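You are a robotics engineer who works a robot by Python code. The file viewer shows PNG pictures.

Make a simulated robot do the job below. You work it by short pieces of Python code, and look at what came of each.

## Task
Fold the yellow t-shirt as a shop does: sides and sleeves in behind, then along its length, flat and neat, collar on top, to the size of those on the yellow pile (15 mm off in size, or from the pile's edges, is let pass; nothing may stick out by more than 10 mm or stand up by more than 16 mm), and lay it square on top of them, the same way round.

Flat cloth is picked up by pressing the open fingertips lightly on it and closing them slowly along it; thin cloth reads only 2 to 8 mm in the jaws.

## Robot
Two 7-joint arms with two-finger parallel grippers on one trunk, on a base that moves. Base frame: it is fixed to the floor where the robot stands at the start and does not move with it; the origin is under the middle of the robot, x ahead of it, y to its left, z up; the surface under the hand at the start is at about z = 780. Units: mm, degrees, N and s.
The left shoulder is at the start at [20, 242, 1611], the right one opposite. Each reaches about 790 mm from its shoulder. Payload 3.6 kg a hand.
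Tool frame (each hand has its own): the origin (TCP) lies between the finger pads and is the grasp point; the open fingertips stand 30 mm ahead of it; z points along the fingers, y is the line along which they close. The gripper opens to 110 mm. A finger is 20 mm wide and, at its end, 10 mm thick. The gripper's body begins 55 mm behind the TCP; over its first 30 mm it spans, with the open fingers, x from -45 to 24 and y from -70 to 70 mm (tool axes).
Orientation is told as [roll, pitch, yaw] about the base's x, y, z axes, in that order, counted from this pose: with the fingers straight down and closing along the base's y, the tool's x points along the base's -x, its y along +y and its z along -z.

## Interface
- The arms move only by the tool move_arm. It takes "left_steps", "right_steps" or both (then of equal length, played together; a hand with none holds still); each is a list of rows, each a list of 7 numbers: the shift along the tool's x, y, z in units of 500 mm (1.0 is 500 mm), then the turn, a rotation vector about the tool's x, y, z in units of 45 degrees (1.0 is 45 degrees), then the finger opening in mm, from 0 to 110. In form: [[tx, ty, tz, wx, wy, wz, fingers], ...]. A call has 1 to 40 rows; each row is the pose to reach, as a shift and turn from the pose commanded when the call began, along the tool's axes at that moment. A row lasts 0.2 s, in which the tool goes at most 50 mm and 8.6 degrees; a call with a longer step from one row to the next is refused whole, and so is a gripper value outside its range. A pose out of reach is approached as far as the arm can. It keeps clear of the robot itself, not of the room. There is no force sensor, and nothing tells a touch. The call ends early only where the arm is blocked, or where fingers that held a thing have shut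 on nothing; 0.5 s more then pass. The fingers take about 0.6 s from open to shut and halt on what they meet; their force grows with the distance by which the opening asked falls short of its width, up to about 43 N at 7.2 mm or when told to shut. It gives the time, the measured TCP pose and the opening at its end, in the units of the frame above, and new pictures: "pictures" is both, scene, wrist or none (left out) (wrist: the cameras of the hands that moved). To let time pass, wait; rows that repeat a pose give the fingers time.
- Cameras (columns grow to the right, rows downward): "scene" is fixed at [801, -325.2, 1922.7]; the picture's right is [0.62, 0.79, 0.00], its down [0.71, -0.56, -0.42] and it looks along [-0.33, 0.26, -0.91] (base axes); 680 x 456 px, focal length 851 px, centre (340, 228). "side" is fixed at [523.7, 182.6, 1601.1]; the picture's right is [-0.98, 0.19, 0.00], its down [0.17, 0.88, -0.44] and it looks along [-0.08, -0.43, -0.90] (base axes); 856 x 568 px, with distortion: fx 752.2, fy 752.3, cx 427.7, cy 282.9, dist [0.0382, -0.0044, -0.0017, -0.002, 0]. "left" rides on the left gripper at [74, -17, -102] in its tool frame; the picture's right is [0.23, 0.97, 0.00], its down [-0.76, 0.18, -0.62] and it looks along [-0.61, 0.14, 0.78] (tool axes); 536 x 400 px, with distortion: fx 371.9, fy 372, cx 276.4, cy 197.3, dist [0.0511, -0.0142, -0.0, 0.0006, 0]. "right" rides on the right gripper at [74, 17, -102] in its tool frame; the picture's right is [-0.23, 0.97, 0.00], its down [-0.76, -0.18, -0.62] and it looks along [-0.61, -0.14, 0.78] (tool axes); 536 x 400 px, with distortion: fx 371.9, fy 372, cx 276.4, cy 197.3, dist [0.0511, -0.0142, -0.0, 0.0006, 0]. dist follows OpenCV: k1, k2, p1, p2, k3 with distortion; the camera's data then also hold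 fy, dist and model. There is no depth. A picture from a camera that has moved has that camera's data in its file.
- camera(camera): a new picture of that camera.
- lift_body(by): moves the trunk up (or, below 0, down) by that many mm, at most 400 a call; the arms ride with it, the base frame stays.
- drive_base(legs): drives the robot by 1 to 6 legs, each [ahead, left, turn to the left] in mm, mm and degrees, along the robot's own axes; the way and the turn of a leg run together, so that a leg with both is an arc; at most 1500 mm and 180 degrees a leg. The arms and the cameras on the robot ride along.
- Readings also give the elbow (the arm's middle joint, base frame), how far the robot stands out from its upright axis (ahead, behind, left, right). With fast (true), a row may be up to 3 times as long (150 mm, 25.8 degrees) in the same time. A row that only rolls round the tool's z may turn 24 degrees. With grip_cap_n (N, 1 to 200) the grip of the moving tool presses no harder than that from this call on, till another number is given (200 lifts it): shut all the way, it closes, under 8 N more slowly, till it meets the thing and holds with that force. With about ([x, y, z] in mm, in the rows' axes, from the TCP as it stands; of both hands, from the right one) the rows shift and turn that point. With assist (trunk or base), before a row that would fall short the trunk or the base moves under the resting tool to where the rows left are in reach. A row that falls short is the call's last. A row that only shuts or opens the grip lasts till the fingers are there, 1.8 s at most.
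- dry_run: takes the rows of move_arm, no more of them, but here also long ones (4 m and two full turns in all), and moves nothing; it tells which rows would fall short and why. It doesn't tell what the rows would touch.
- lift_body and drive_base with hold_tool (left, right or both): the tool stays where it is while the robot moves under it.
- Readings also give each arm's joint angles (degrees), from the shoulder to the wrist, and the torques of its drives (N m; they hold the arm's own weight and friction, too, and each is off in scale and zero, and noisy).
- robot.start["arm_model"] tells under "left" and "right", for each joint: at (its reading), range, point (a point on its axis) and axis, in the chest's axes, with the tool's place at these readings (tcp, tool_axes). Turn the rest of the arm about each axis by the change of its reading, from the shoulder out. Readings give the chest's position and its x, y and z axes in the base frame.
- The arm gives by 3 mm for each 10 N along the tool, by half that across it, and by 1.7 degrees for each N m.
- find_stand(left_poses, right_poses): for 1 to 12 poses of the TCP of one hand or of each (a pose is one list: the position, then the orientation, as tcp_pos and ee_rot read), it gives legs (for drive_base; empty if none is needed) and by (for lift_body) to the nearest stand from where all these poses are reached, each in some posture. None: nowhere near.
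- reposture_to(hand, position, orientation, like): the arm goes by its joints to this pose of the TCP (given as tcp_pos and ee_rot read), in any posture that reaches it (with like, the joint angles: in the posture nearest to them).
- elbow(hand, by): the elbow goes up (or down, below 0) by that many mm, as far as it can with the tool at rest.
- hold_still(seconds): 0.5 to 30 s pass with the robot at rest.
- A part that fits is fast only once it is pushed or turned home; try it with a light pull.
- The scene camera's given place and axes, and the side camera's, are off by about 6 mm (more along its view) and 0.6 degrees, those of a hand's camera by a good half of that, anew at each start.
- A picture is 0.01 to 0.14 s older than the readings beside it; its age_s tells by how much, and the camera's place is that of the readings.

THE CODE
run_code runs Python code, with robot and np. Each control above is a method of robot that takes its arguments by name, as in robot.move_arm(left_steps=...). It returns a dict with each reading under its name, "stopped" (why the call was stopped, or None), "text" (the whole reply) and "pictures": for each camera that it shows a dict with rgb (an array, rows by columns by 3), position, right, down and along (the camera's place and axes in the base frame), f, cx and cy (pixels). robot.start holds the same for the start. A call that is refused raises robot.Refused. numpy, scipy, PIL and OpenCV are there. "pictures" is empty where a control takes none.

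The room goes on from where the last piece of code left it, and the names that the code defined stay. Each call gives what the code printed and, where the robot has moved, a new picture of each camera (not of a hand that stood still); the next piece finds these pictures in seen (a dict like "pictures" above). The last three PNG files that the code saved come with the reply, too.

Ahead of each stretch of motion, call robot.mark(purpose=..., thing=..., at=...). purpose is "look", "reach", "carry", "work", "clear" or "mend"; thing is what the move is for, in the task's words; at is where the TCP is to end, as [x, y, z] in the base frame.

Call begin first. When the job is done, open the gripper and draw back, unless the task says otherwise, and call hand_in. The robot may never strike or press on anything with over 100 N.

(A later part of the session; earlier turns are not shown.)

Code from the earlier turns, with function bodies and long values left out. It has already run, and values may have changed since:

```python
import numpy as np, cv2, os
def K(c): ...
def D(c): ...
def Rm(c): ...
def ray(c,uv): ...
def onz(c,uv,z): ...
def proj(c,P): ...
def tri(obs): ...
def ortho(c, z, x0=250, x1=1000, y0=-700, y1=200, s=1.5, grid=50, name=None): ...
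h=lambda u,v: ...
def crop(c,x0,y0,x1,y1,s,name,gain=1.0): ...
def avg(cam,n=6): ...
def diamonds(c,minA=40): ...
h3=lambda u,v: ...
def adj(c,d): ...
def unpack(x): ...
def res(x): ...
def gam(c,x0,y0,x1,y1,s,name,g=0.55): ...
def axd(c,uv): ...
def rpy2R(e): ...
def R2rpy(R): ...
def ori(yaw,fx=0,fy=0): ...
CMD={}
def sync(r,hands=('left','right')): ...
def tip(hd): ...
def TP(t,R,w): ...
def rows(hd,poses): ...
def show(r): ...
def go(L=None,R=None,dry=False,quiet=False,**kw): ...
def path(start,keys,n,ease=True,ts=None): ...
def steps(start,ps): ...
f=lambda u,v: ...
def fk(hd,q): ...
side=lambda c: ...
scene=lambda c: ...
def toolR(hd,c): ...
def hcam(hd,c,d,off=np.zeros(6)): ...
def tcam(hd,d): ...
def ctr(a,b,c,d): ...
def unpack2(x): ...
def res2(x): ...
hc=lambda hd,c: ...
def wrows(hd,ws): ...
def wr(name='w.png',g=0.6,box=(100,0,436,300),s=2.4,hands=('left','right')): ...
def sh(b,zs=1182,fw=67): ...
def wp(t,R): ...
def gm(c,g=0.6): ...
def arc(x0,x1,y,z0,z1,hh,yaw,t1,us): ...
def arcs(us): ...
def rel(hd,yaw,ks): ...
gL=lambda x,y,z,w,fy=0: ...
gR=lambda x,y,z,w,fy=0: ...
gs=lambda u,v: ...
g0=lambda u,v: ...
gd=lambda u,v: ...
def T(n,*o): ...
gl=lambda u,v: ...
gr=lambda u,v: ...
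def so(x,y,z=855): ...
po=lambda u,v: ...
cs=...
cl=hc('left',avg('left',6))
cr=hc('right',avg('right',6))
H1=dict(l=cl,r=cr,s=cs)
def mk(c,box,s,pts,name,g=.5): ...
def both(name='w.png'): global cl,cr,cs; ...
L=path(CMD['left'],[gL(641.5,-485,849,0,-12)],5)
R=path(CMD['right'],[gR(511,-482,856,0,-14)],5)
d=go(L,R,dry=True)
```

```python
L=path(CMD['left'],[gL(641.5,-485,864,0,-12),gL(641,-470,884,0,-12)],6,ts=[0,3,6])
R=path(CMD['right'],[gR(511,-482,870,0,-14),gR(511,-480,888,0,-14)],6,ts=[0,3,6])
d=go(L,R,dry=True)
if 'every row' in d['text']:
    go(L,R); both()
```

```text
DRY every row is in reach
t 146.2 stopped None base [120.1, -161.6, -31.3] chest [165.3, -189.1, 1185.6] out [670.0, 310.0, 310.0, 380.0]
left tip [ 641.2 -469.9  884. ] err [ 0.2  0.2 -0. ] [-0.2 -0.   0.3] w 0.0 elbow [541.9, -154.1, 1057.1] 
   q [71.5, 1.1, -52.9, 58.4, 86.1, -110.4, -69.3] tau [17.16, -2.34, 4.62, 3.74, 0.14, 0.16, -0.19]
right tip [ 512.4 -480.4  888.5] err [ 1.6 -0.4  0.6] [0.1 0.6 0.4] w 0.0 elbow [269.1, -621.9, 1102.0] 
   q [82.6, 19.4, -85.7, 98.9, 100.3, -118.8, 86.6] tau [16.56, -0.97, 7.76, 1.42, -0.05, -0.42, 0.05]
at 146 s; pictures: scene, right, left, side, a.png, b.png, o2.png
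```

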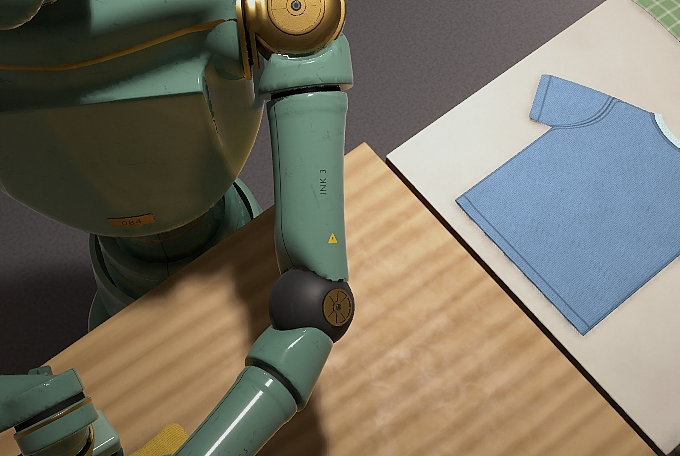

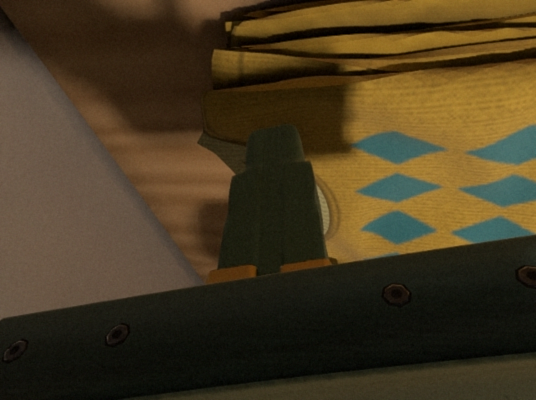

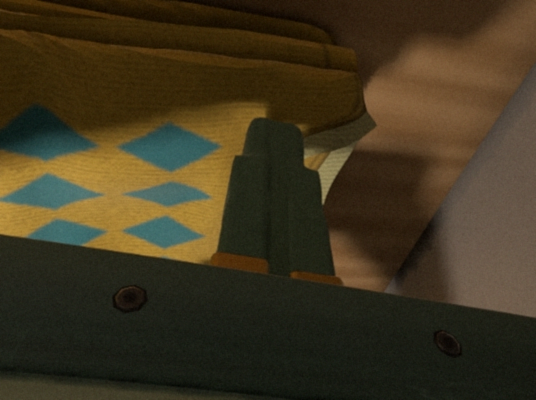

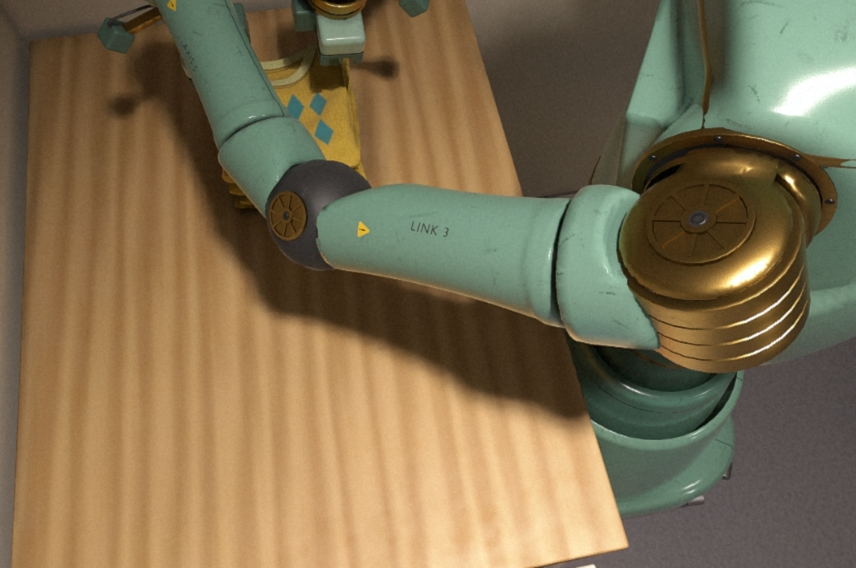

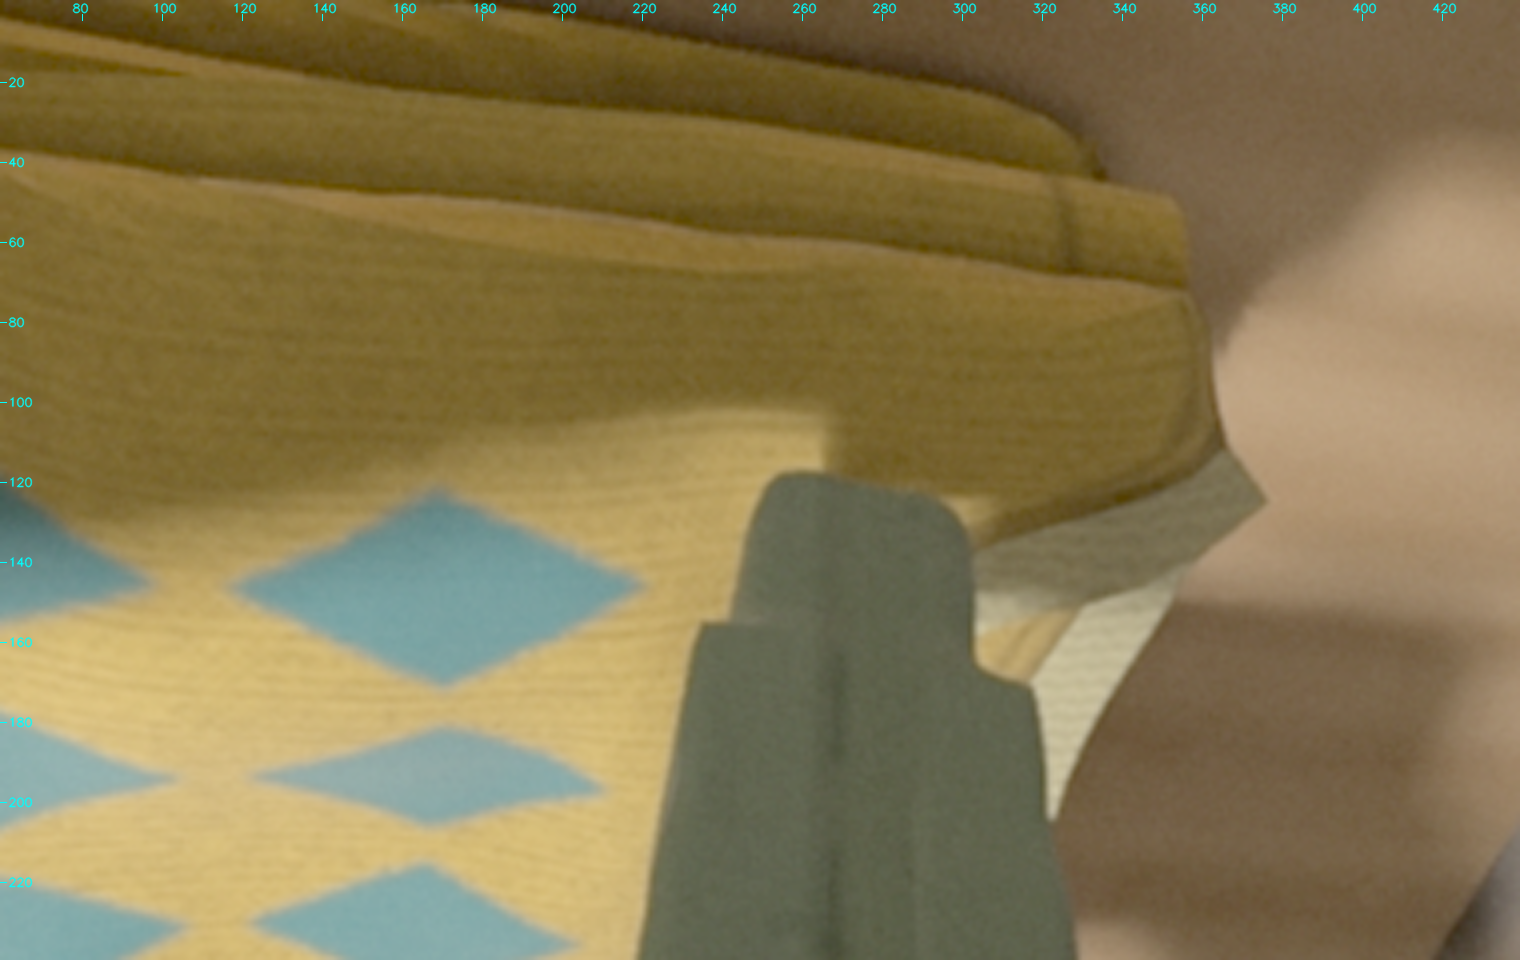

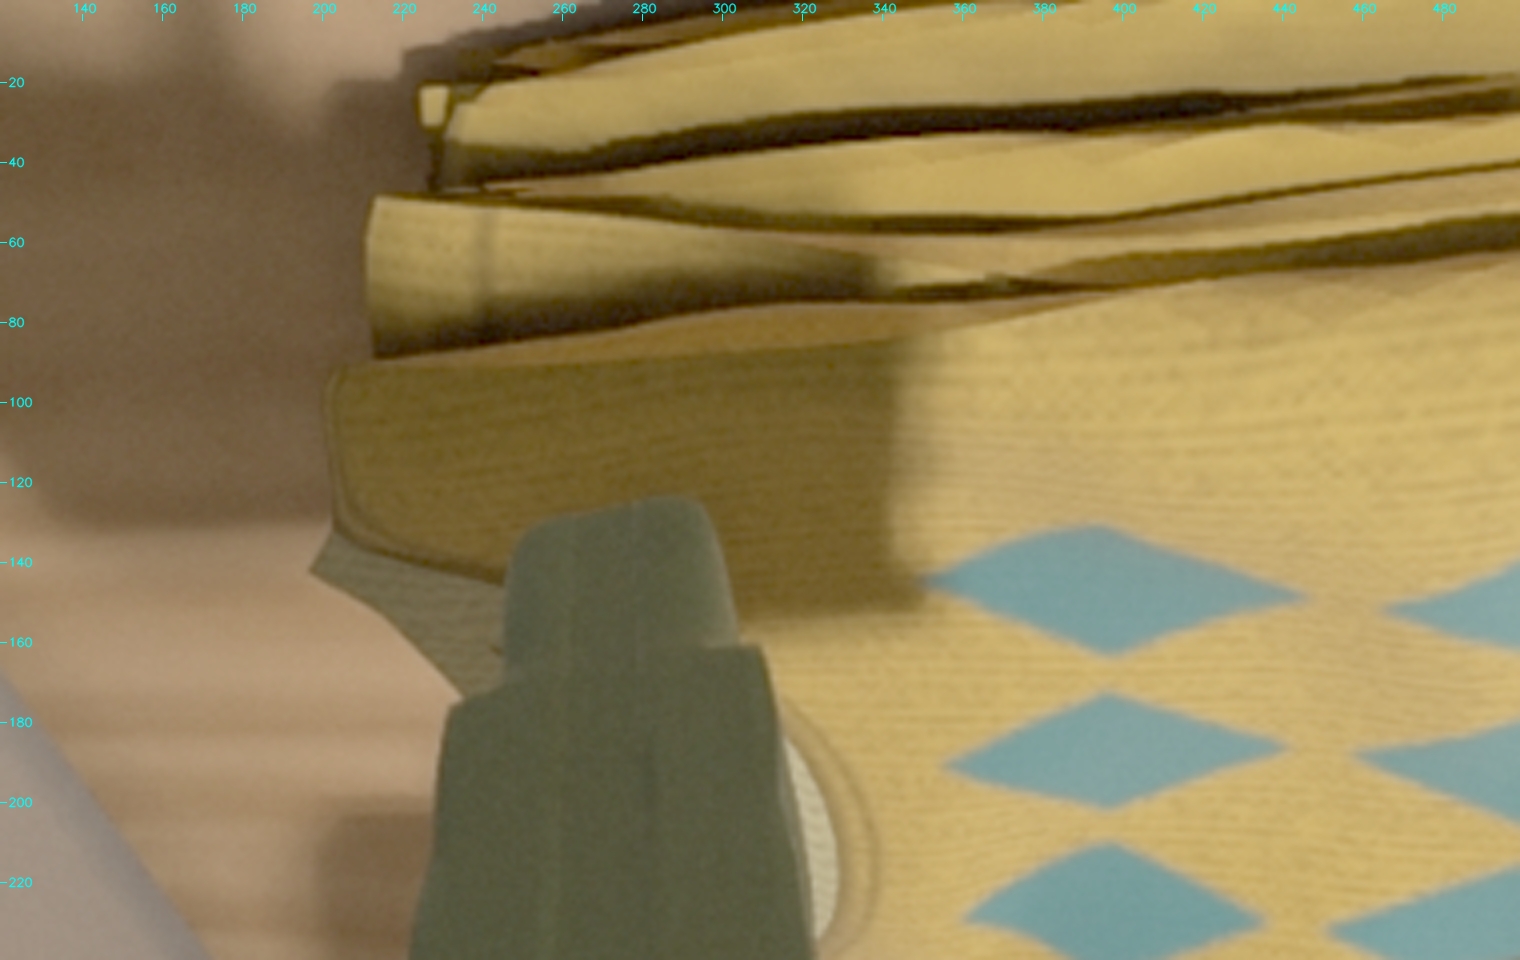

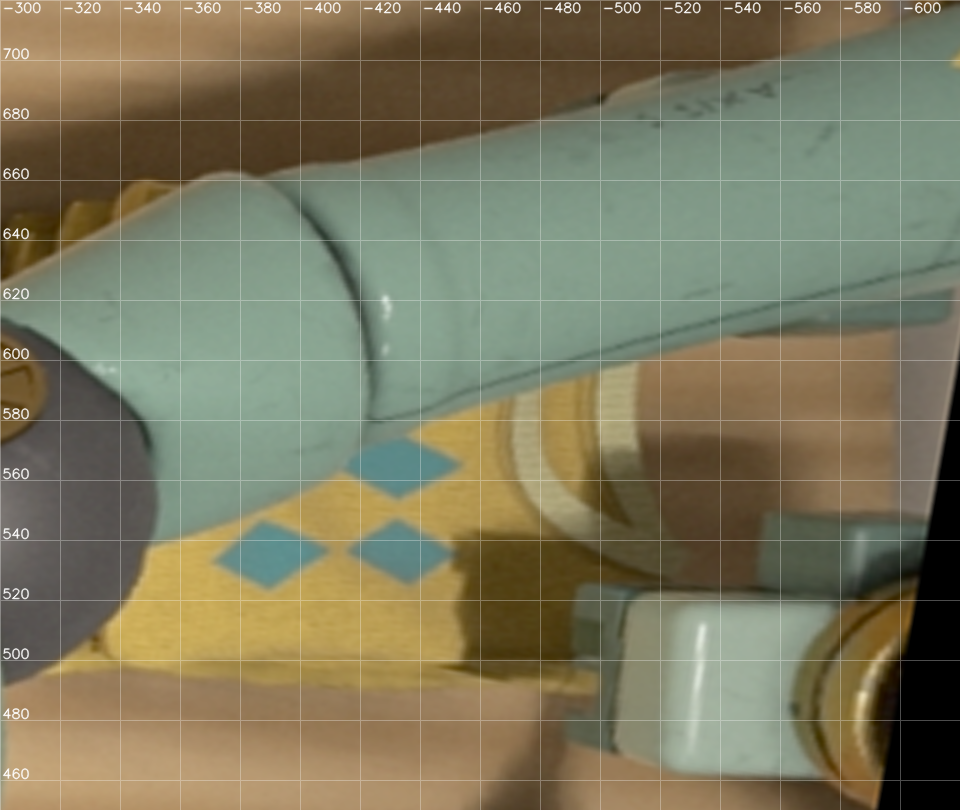

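```python
H3=dict(l=cl,r=cr,s=cs)
robot.mark(purpose='work',thing='fold end of the yellow t-shirt: press it flat',at=[642,-355,920])
L=path(CMD['left'],[gL(642,-360,890,0,-12)],6)
R=path(CMD['right'],[gR(516,-360,894,0,-14)],6)
d=go(L,R,dry=True)
if 'every row' in d['text']:
    go(L,R)
    cl=hc('left',avg('left',4)); cr=hc('right',avg('right',4)); cs=side(avg('side',4))
    H4=dict(l=cl,r=cr,s=cs)
    mk(cl,(140,0,536,260),4,{},'a.png'); mk(cr,(0,0,400,260),4,{},'b.png')
    ortho(gm(cs,.7),858,450,720,-620,-300,s=4,grid=20,name='o2.png')
```

```text
DRY every row is in reach
t 147.9 stopped None base [120.1, -161.6, -31.3] chest [165.4, -189.1, 1185.3] out [610.0, 310.0, 410.0, 300.0]
left tip [ 641.5 -359.9  889.5] err [-0.5  0.2 -0.5] [-0.2 -0.   0.3] w 0.0 elbow [573.0, -42.9, 1027.1] 
   q [63.6, 21.7, -51.9, 88.7, 97.7, -119.7, -57.7] tau [15.54, -0.13, 5.79, 3.1, 0.03, 0.19, -0.08]
right tip [ 516.3 -360.3  894. ] err [ 0.6 -0.3  0.1] [-0.   0.7  0.4] w 0.0 elbow [327.9, -548.8, 1115.1] 
   q [86.1, 2.1, -91.1, 95.1, 106.3, -121.8, 102.6] tau [15.1, -1.0, 7.93, 1.78, -0.18, -0.3, 0.06]
at 148 s; pictures: scene, right, left, side, a.png, b.png, o2.png
```

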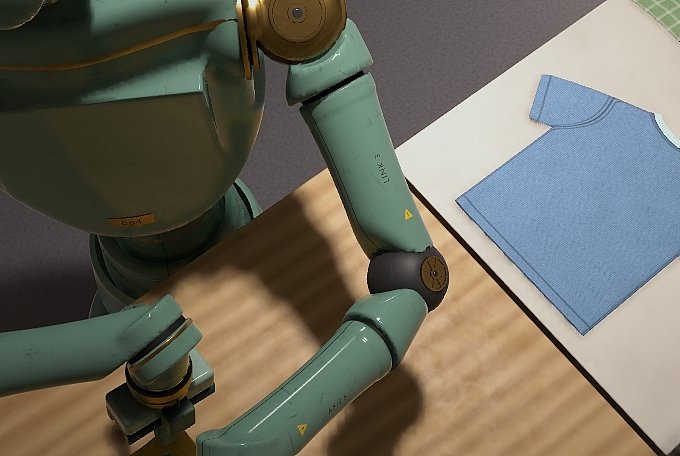

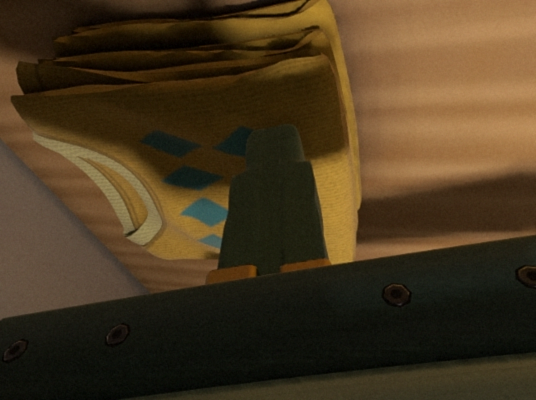

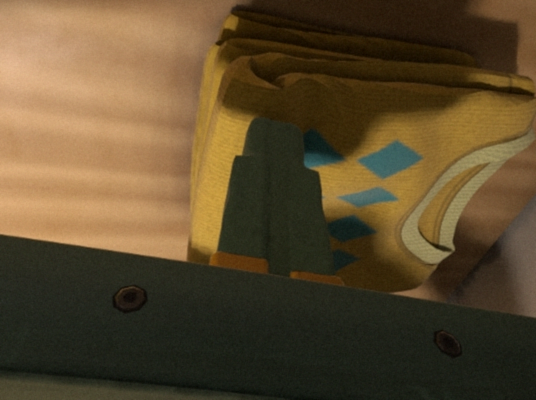

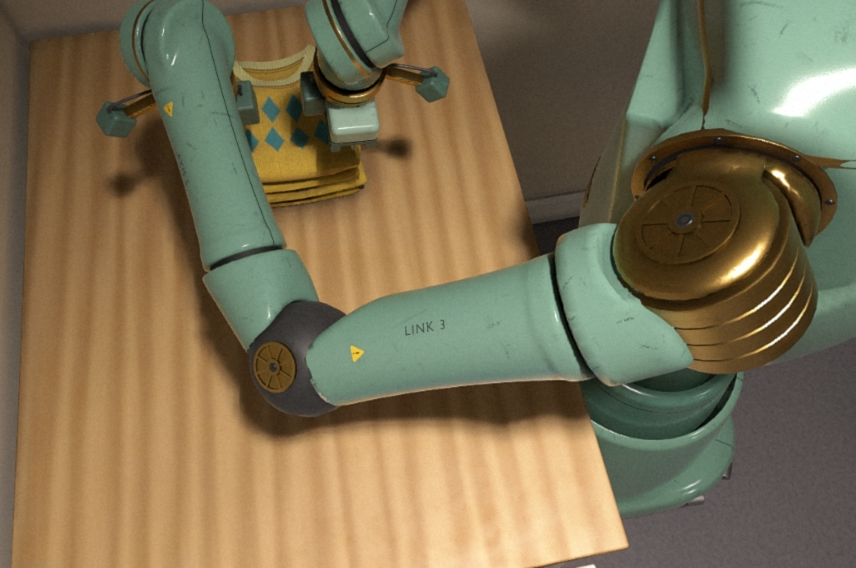

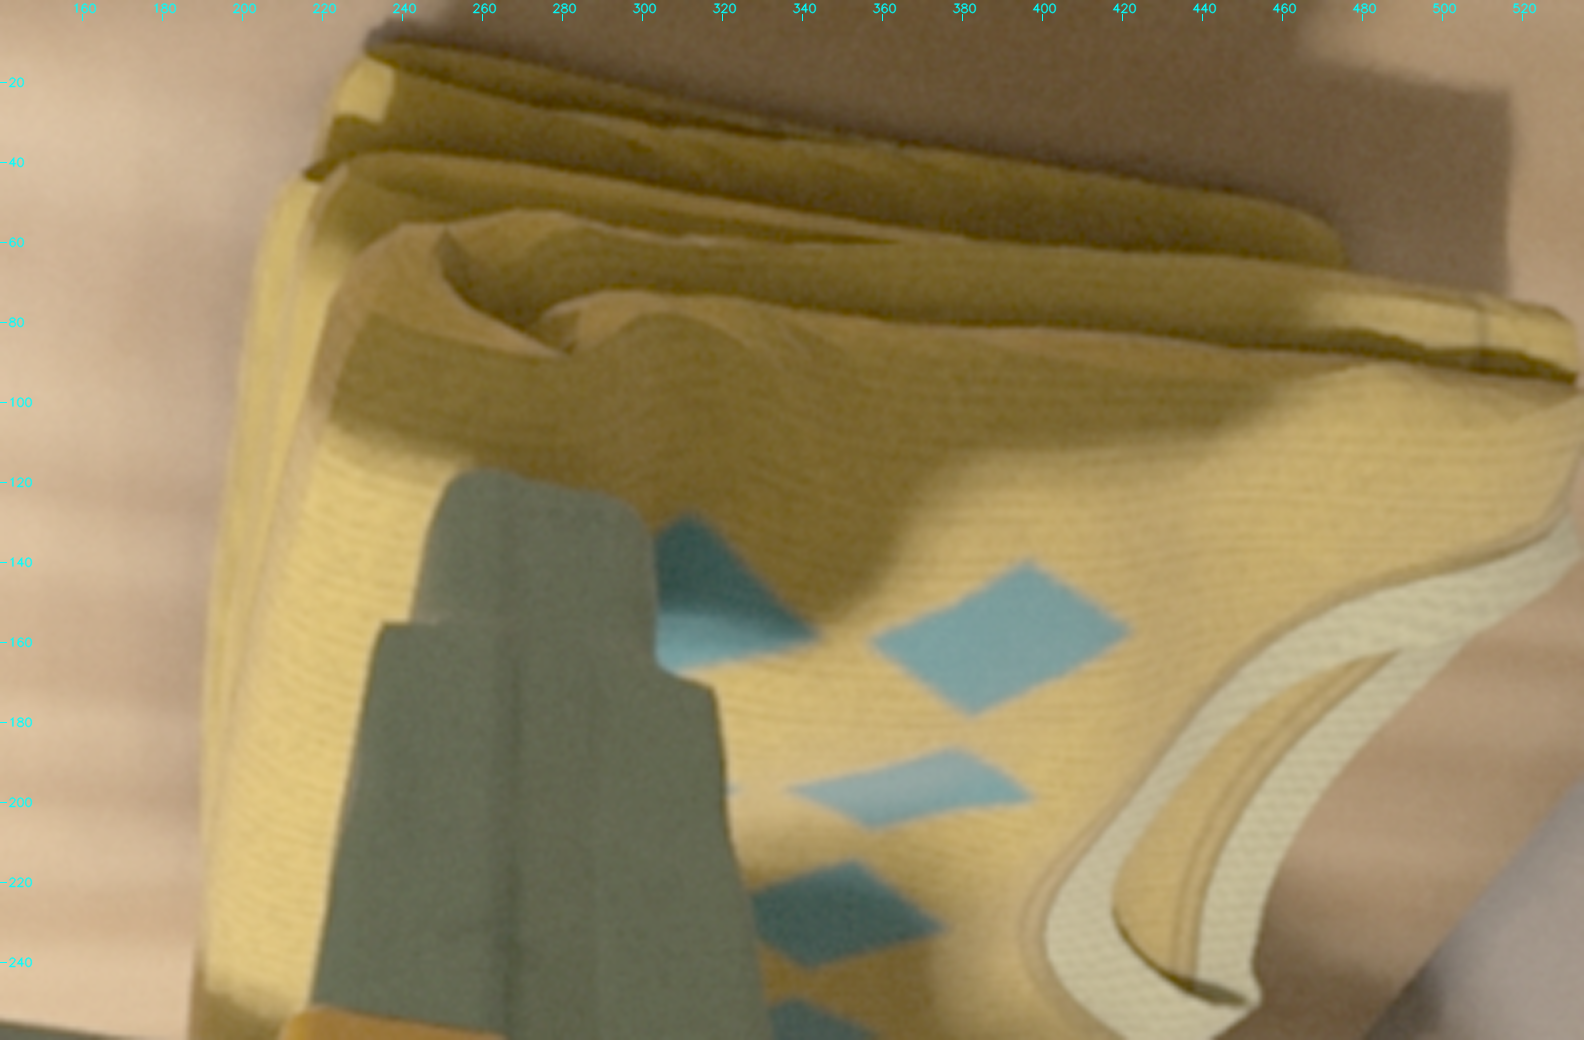

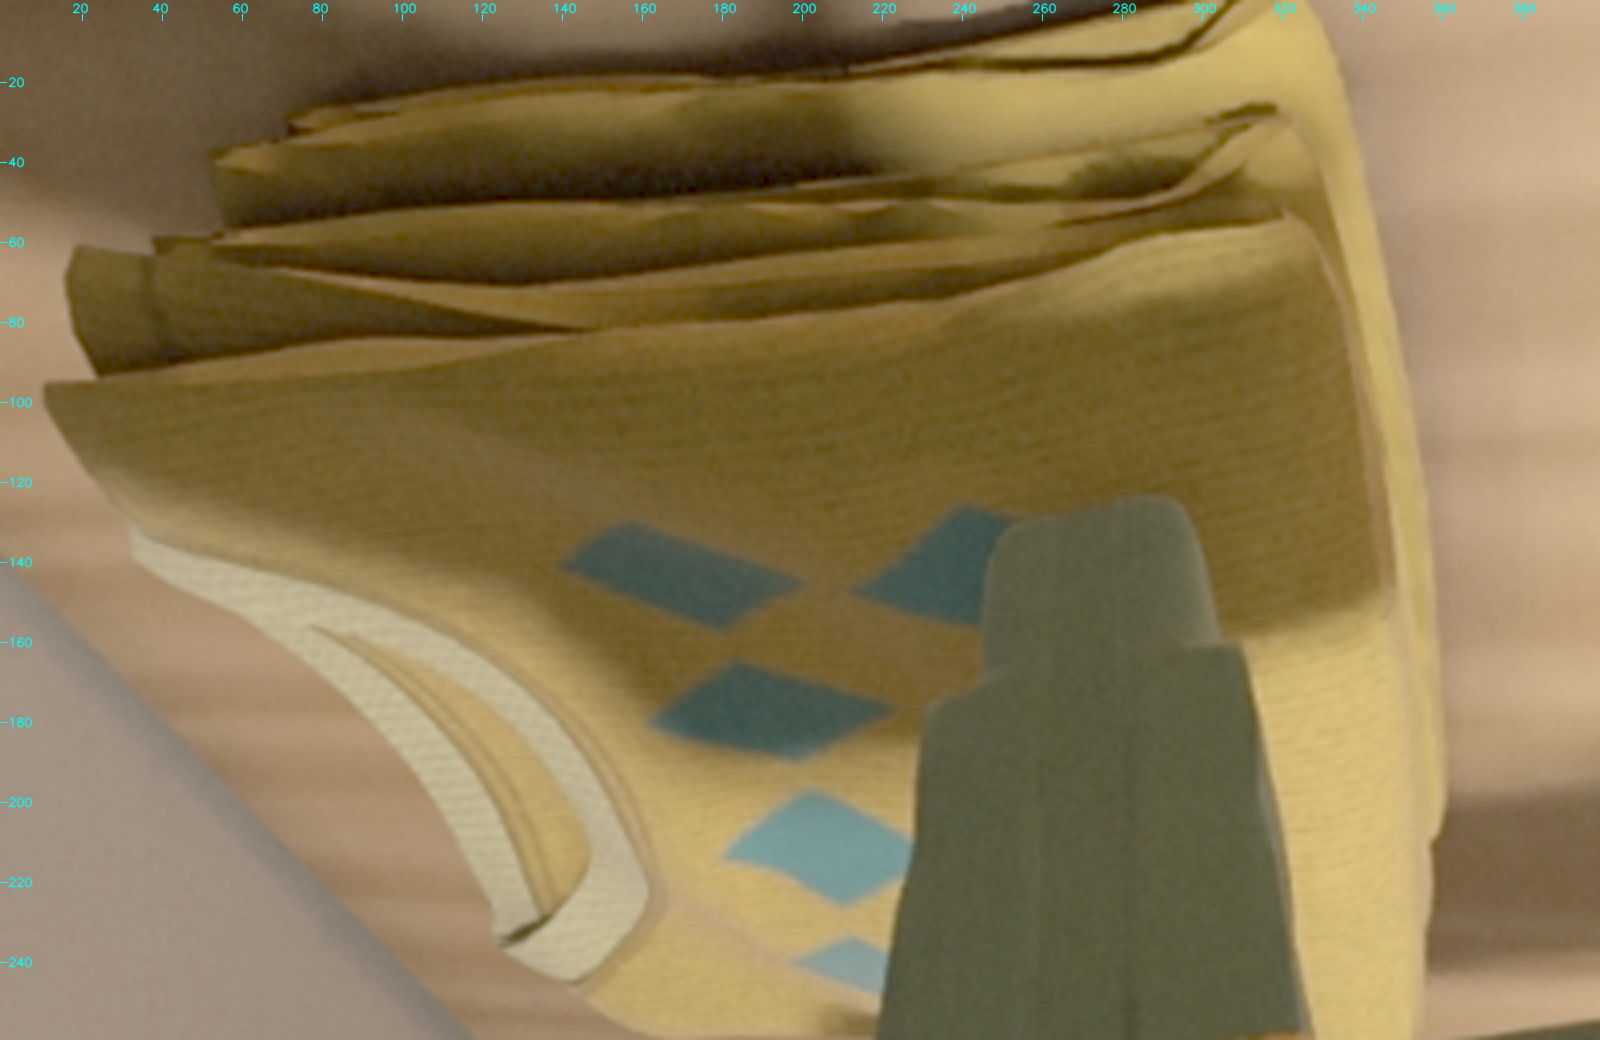

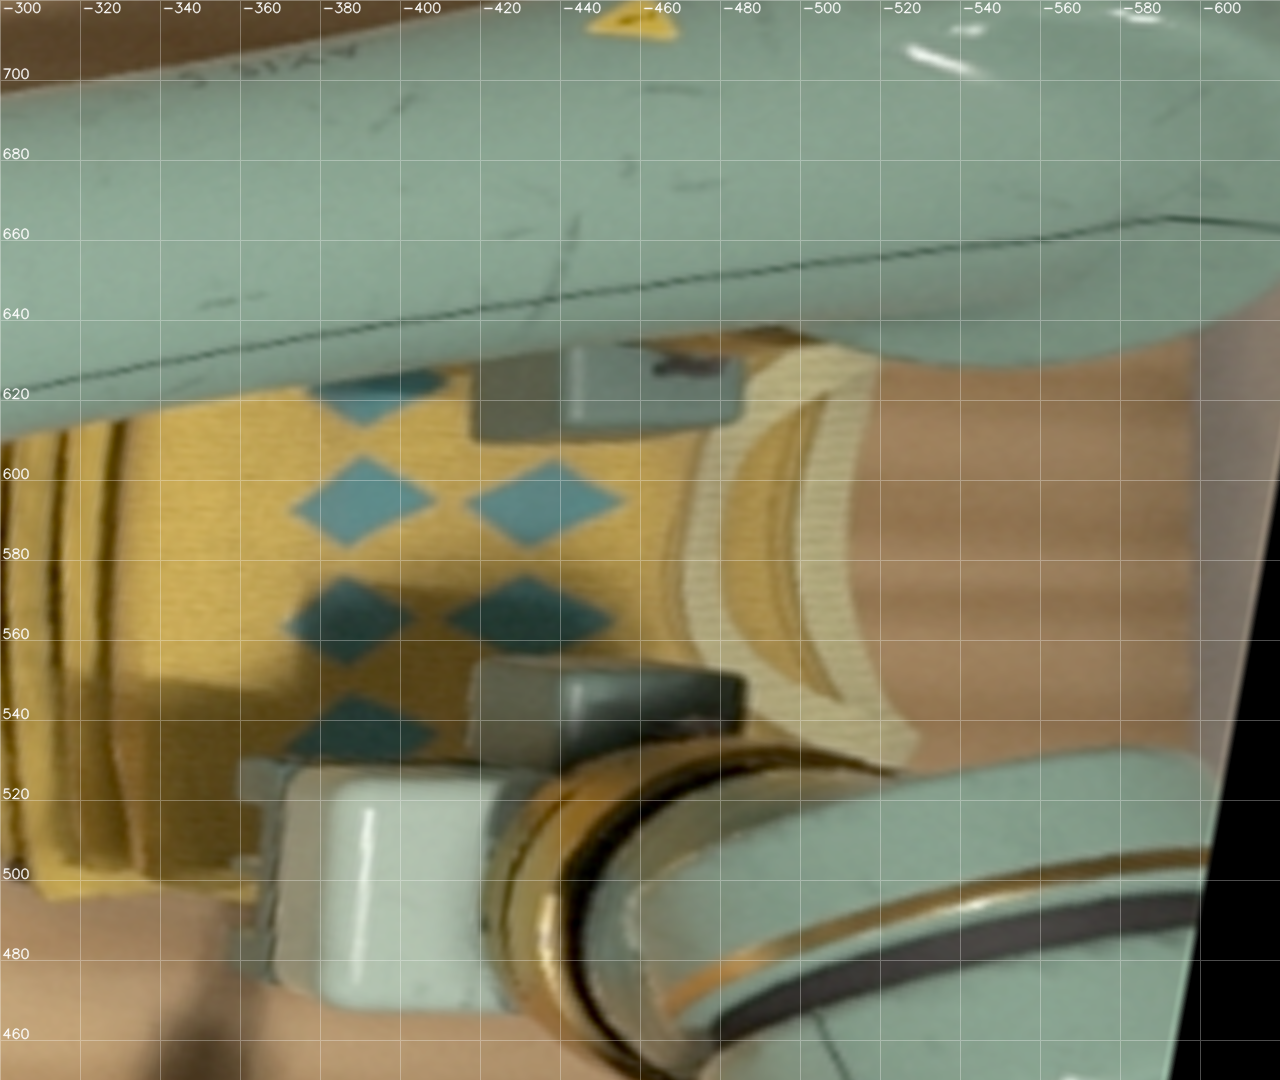

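```python
a,b=H3['l'],H4['l']; c,d_=H3['r'],H4['r']
def TT(n,*o):
    p,e=tri(list(o)); print(n,np.round(p,1),e)
TT('far hem',(a,(354,49)),(b,(532,78)))
TT('far sh',(a,(356,73)),(b,(534,96)))
TT('far hem stitch',(a,(324,43)),(b,(509,74)))
TT('d13top',(a,(222,146)),(b,(422.5,157)))
TT('d13bot',(a,(116,147)),(b,(356,160)))
TT('d13far',(a,(168,121)),(b,(396,139.5)))
TT('d13near',(a,(170,171)),(b,(382.5,179)))
TT('d03top',(a,(99,145)),(b,(345,158)))
TT('d12top',(a,(212,197)),(b,(398,199)))
TT('d12bot',(a,(120,193.5)),(b,(336,197)))
TT('d12far',(a,(171,180.5)),(b,(379,186)))
TT('d12near',(a,(167,206)),(b,(358,206.5)))
TT('d11top',(a,(205,235)),(b,(376,231)))
TT('d11far',(a,(166,215)),(b,(352,214)))
print()
TT('near hem',(c,(212.5,48)),(d_,(18.5,61)))
TT('near hem stitch',(c,(241,51)),(d_,(38,63)))
TT('near sh',(c,(203,91)),(d_,(11,95)))
TT('near ct',(c,(196.5,142)),(d_,(33,138)))
TT('d10top',(c,(349,144.5)),(d_,(139.5,141.5)))
TT('d10bot',(c,(448,148.5)),(d_,(201,145)))
TT('d10near',(c,(394,130.5)),(d_,(156,129.5)))
TT('d00top',(c,(464,152)),(d_,(212,147)))
TT('d11top',(c,(354,191)),(d_,(161,180)))
TT('d11bot',(c,(443,186)),(d_,(224,177)))
TT('d12top',(c,(359,229)),(d_,(179,214)))
TT('pile2 hem',(c,(224,21)),(d_,(53,37)))
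TT('d11top LR',(c,(354,191)),(d_,(161,180)),(a,(205,235)),(b,(376,231)))
TT('d12top LR',(c,(359,229)),(d_,(179,214)),(a,(212,197)),(b,(398,199)))
```

```text
far hem [ 669.3 -510.7  844. ] [0.0, 0.0]
far sh [ 661.7 -512.2  850.7] [0.4, 0.4]
far hem stitch [ 668.9 -496.7  842.3] [0.1, 0.1]
d13top [ 624.4 -455.9  861.7] [0.4, 0.4]
d13bot [ 623.3 -413.4  868.1] [0.3, 0.3]
d13far [ 635.2 -432.4  864.5] [0.1, 0.1]
d13near [ 612.1 -434.4  866.8] [0.1, 0.1]
d03top [ 623.5 -407.3  867.7] [0.4, 0.4]
d12top [ 594.8 -455.1  862.2] [0.4, 0.4]
d12bot [ 595.7 -413.8  864. ] [0.2, 0.2]
d12far [ 606.5 -435.1  866.1] [0.3, 0.3]
d12near [ 584.4 -434.4  858.4] [0.4, 0.4]
d11top [ 564.8 -455.3  859. ] [0.4, 0.4]
d11far [ 576.5 -434.3  856.5] [0.4, 0.4]

near hem [ 488.4 -515.3  843.8] [0.1, 0.1]
near hem stitch [ 490.1 -500.9  846.1] [0.2, 0.2]
near sh [ 500.7 -520.   858.3] [0.4, 0.4]
near ct [ 534.9 -540.7  852.1] [0.5, 0.5]
d10top [ 536.  -455.8  859.5] [0.2, 0.2]
d10bot [ 535.8 -413.6  865.7] [0.2, 0.2]
d10near [ 524.2 -435.3  865.8] [0.3, 0.3]
d00top [ 537.3 -407.4  866.4] [0.4, 0.4]
d11top [ 565.3 -455.7  862. ] [0.5, 0.5]
d11bot [ 565.5 -412.8  859.7] [0.0, 0.0]
d12top [ 594.3 -455.1  865.3] [0.2, 0.2]
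pile2 hem [ 492.  -523.2  805. ] [0.1, 0.1]
d11top LR [ 566.1 -455.3  860.8] [1.0, 1.1, 0.3, 1.4]
d12top LR [ 595.7 -455.1  863.8] [0.6, 1.1, 0.2, 1.2]
at 148 s; pictures: none, as the robot has not moved
```

```python
L=path(CMD['left'],[gL(642,-372,878,20,-2),gL(642,-372,855,20,0)],8,ts=[0,4,8])
R=path(CMD['right'],[gR(518,-370,882,20,-2),gR(518,-370,859,20,0)],8,ts=[0,4,8])
d=go(L,R,dry=True)
def fe():
    global cl,cr,cs
    cl=hc('left',avg('left',4)); cr=hc('right',avg('right',4)); cs=side(avg('side',4))
    mk(cl,(140,0,536,260),4,{},'a.png'); mk(cr,(0,0,400,260),4,{},'b.png')
    ortho(gm(cs,.7),858,450,720,-620,-300,s=3,grid=20,name='o2.png')
if 'every row' in d['text']:
    go(L,R); fe()
```

```text
DRY every row is in reach
t 149.8 stopped None base [120.1, -161.6, -31.3] chest [165.2, -189.3, 1185.4] out [630.0, 310.0, 360.0, 330.0]
left tip [ 641.4 -372.   854.8] err [-0.7  0.  -0.2] [ 0.  -0.2  0.3] w 20.0 elbow [565.1, -94.8, 1039.1] 
   q [68.1, 12.9, -59.3, 72.9, 98.3, -125.4, -56.2] tau [15.44, -0.69, 5.34, 3.45, -0.03, 0.14, -0.09]
right tip [ 517.7 -370.6  859.2] err [-0.1 -0.6  0.2] [-0.   0.4  0.4] w 20.0 elbow [287.9, -578.9, 1061.0] 
   q [74.8, 10.6, -81.8, 96.0, 97.0, -110.6, 86.7] tau [14.97, -1.48, 7.16, 2.22, 0.02, -0.08, -0.01]
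at 150 s; pictures: scene, right, left, side, a.png, b.png, o2.png
```

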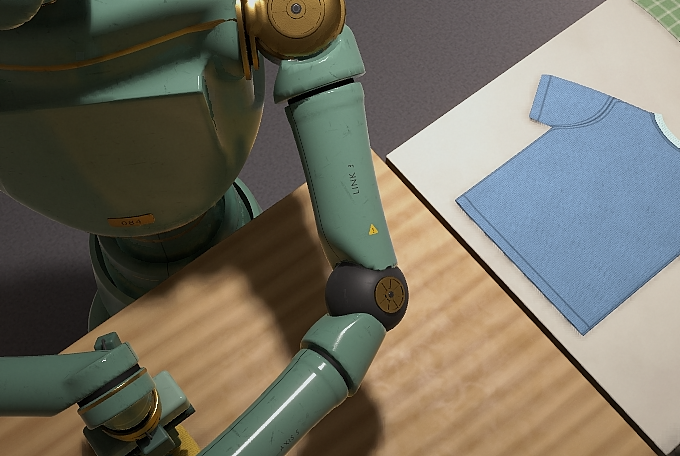

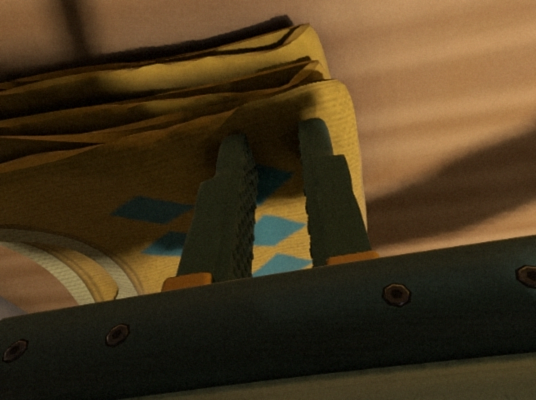

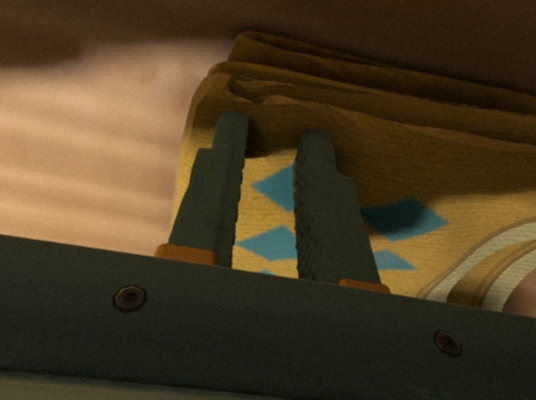

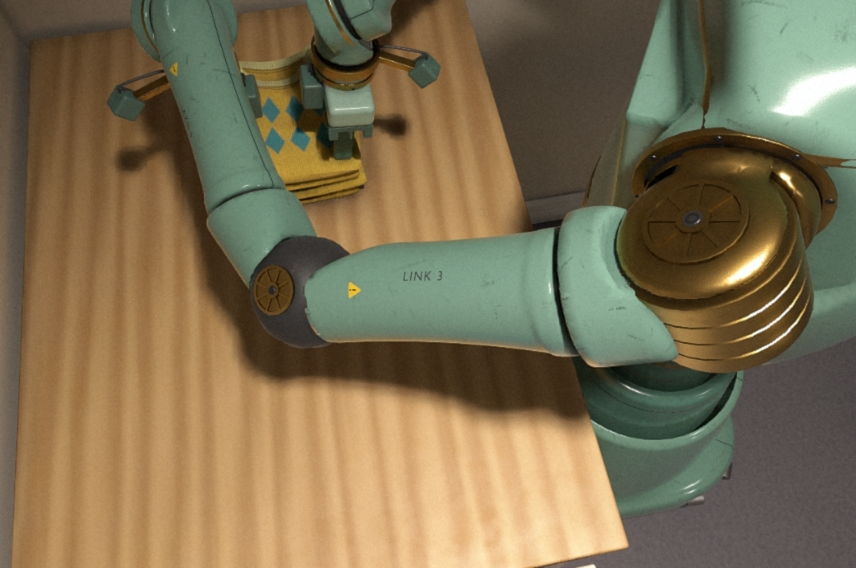

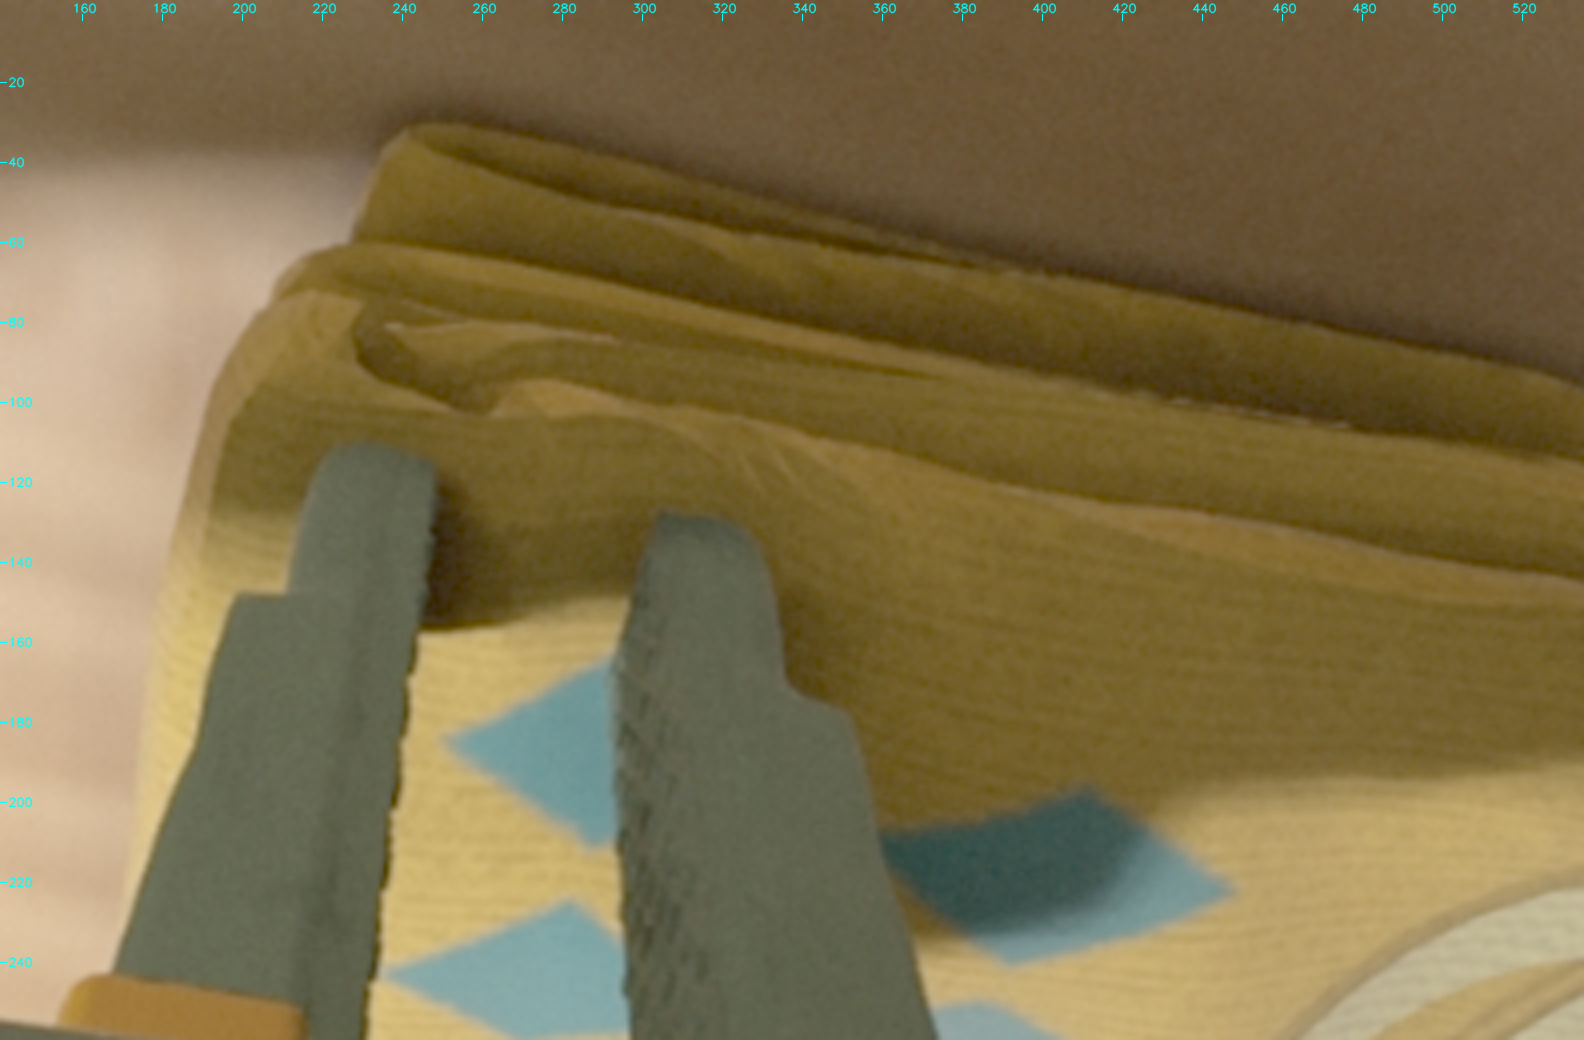

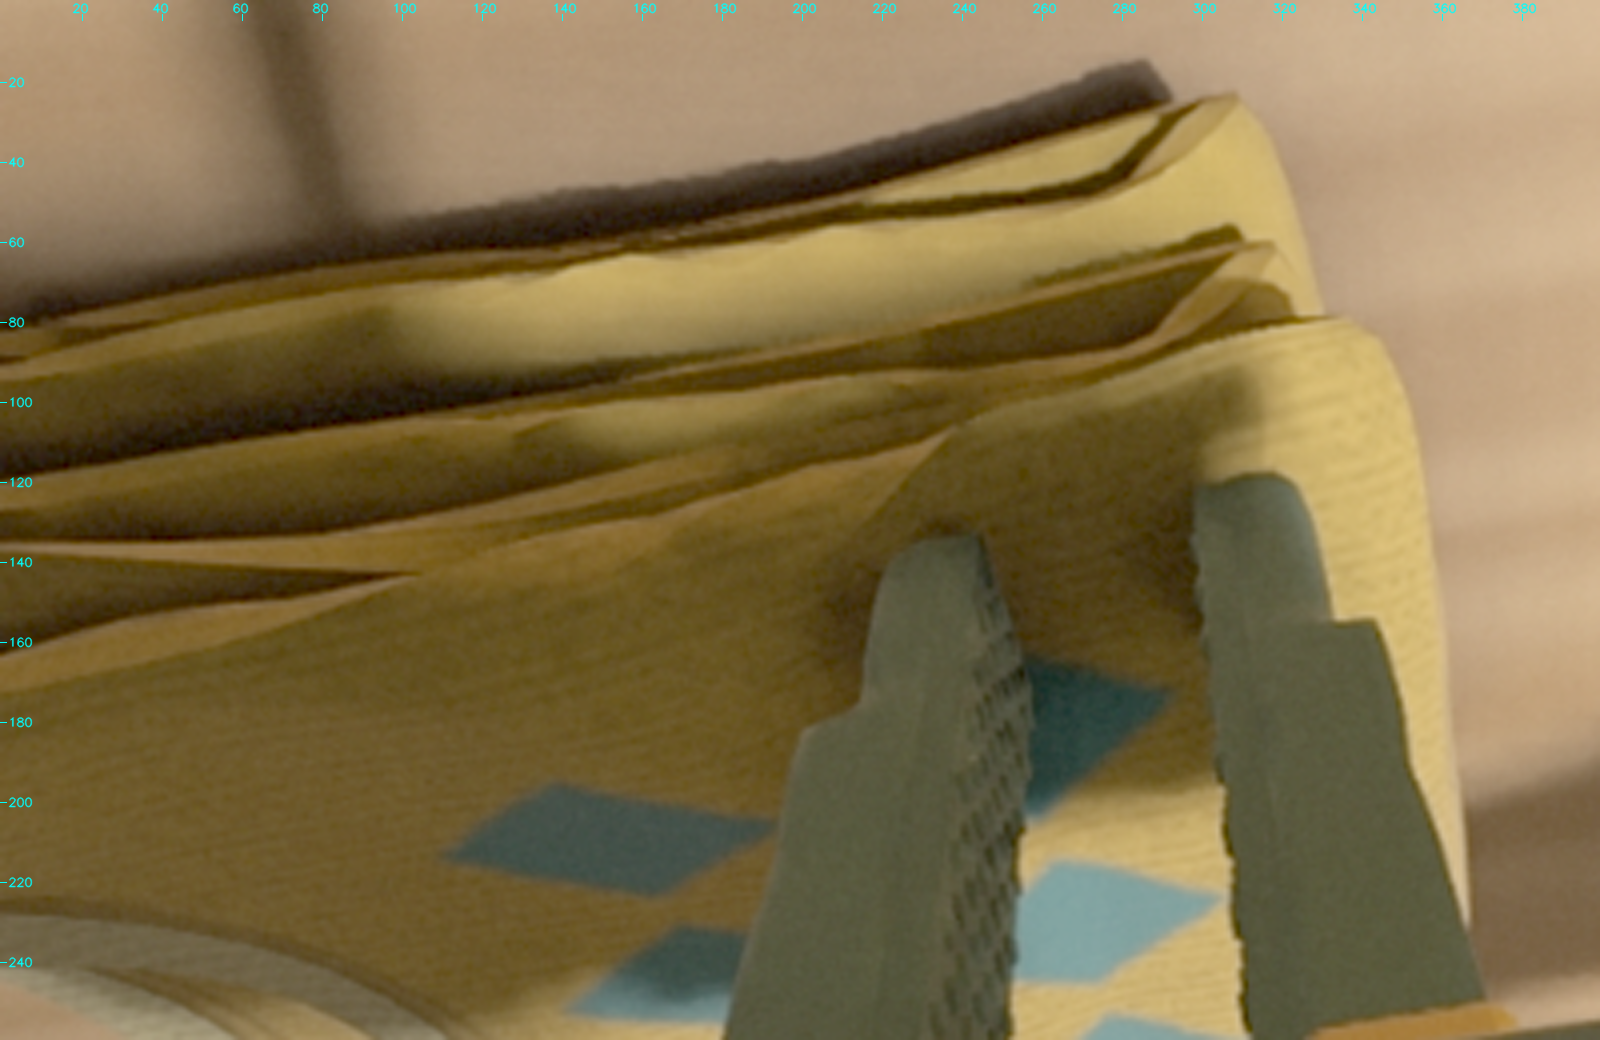

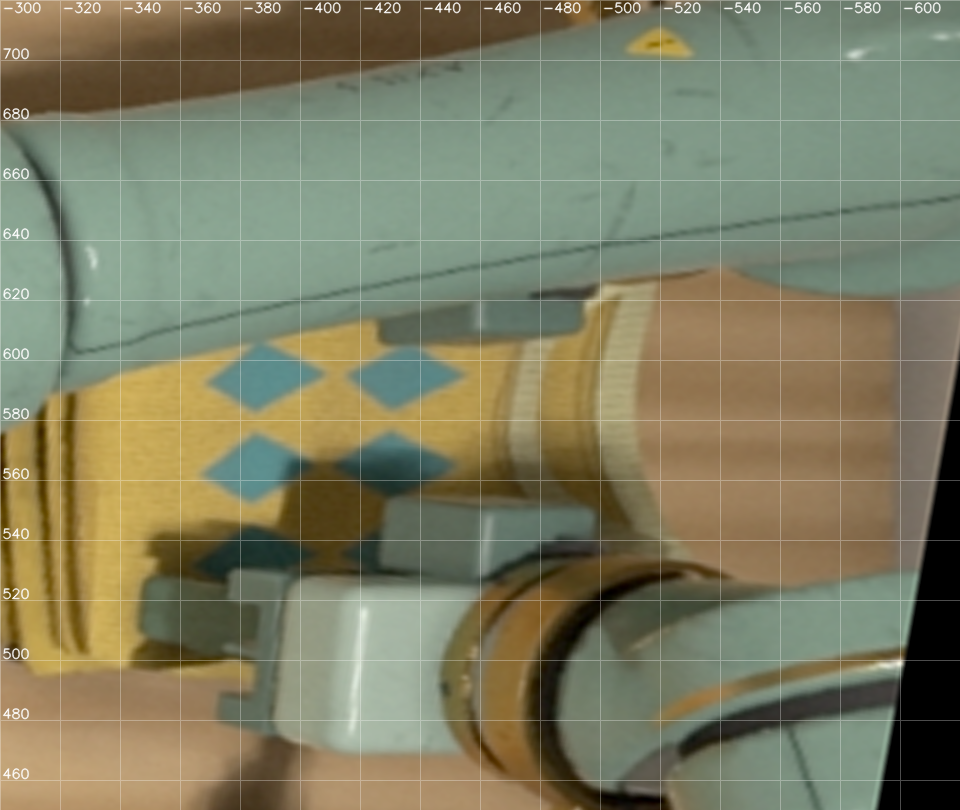

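```python
L=path(CMD['left'],[gL(642,-372,849,20,0)],3)
R=path(CMD['right'],[gR(518,-370,852,20,0)],3)
go(L,R); fe()
```

```text
t 150.8 stopped None base [120.1, -161.6, -31.3] chest [164.7, -188.9, 1185.8] out [630.0, 310.0, 360.0, 330.0]
left tip [ 641.6 -371.8  850.6] err [-0.6  0.2  1.6] [ 0.  -0.3  0.3] w 20.0 elbow [563.0, -95.1, 1037.0] 
   q [67.7, 12.7, -59.2, 72.5, 97.2, -124.6, -57.1] tau [13.74, 0.13, 4.22, 2.48, 0.0, 0.01, -0.08]
right tip [ 518.4 -370.1  853.3] err [ 0.6 -0.1  1.3] [-0.   0.3  0.5] w 20.0 elbow [286.9, -578.0, 1057.0] 
   q [74.0, 10.5, -82.0, 95.4, 95.8, -109.9, 85.9] tau [13.95, -1.74, 6.16, 2.02, 0.26, -0.17, 0.12]
at 151 s; pictures: scene, right, left, side, a.png, b.png, o2.png
```

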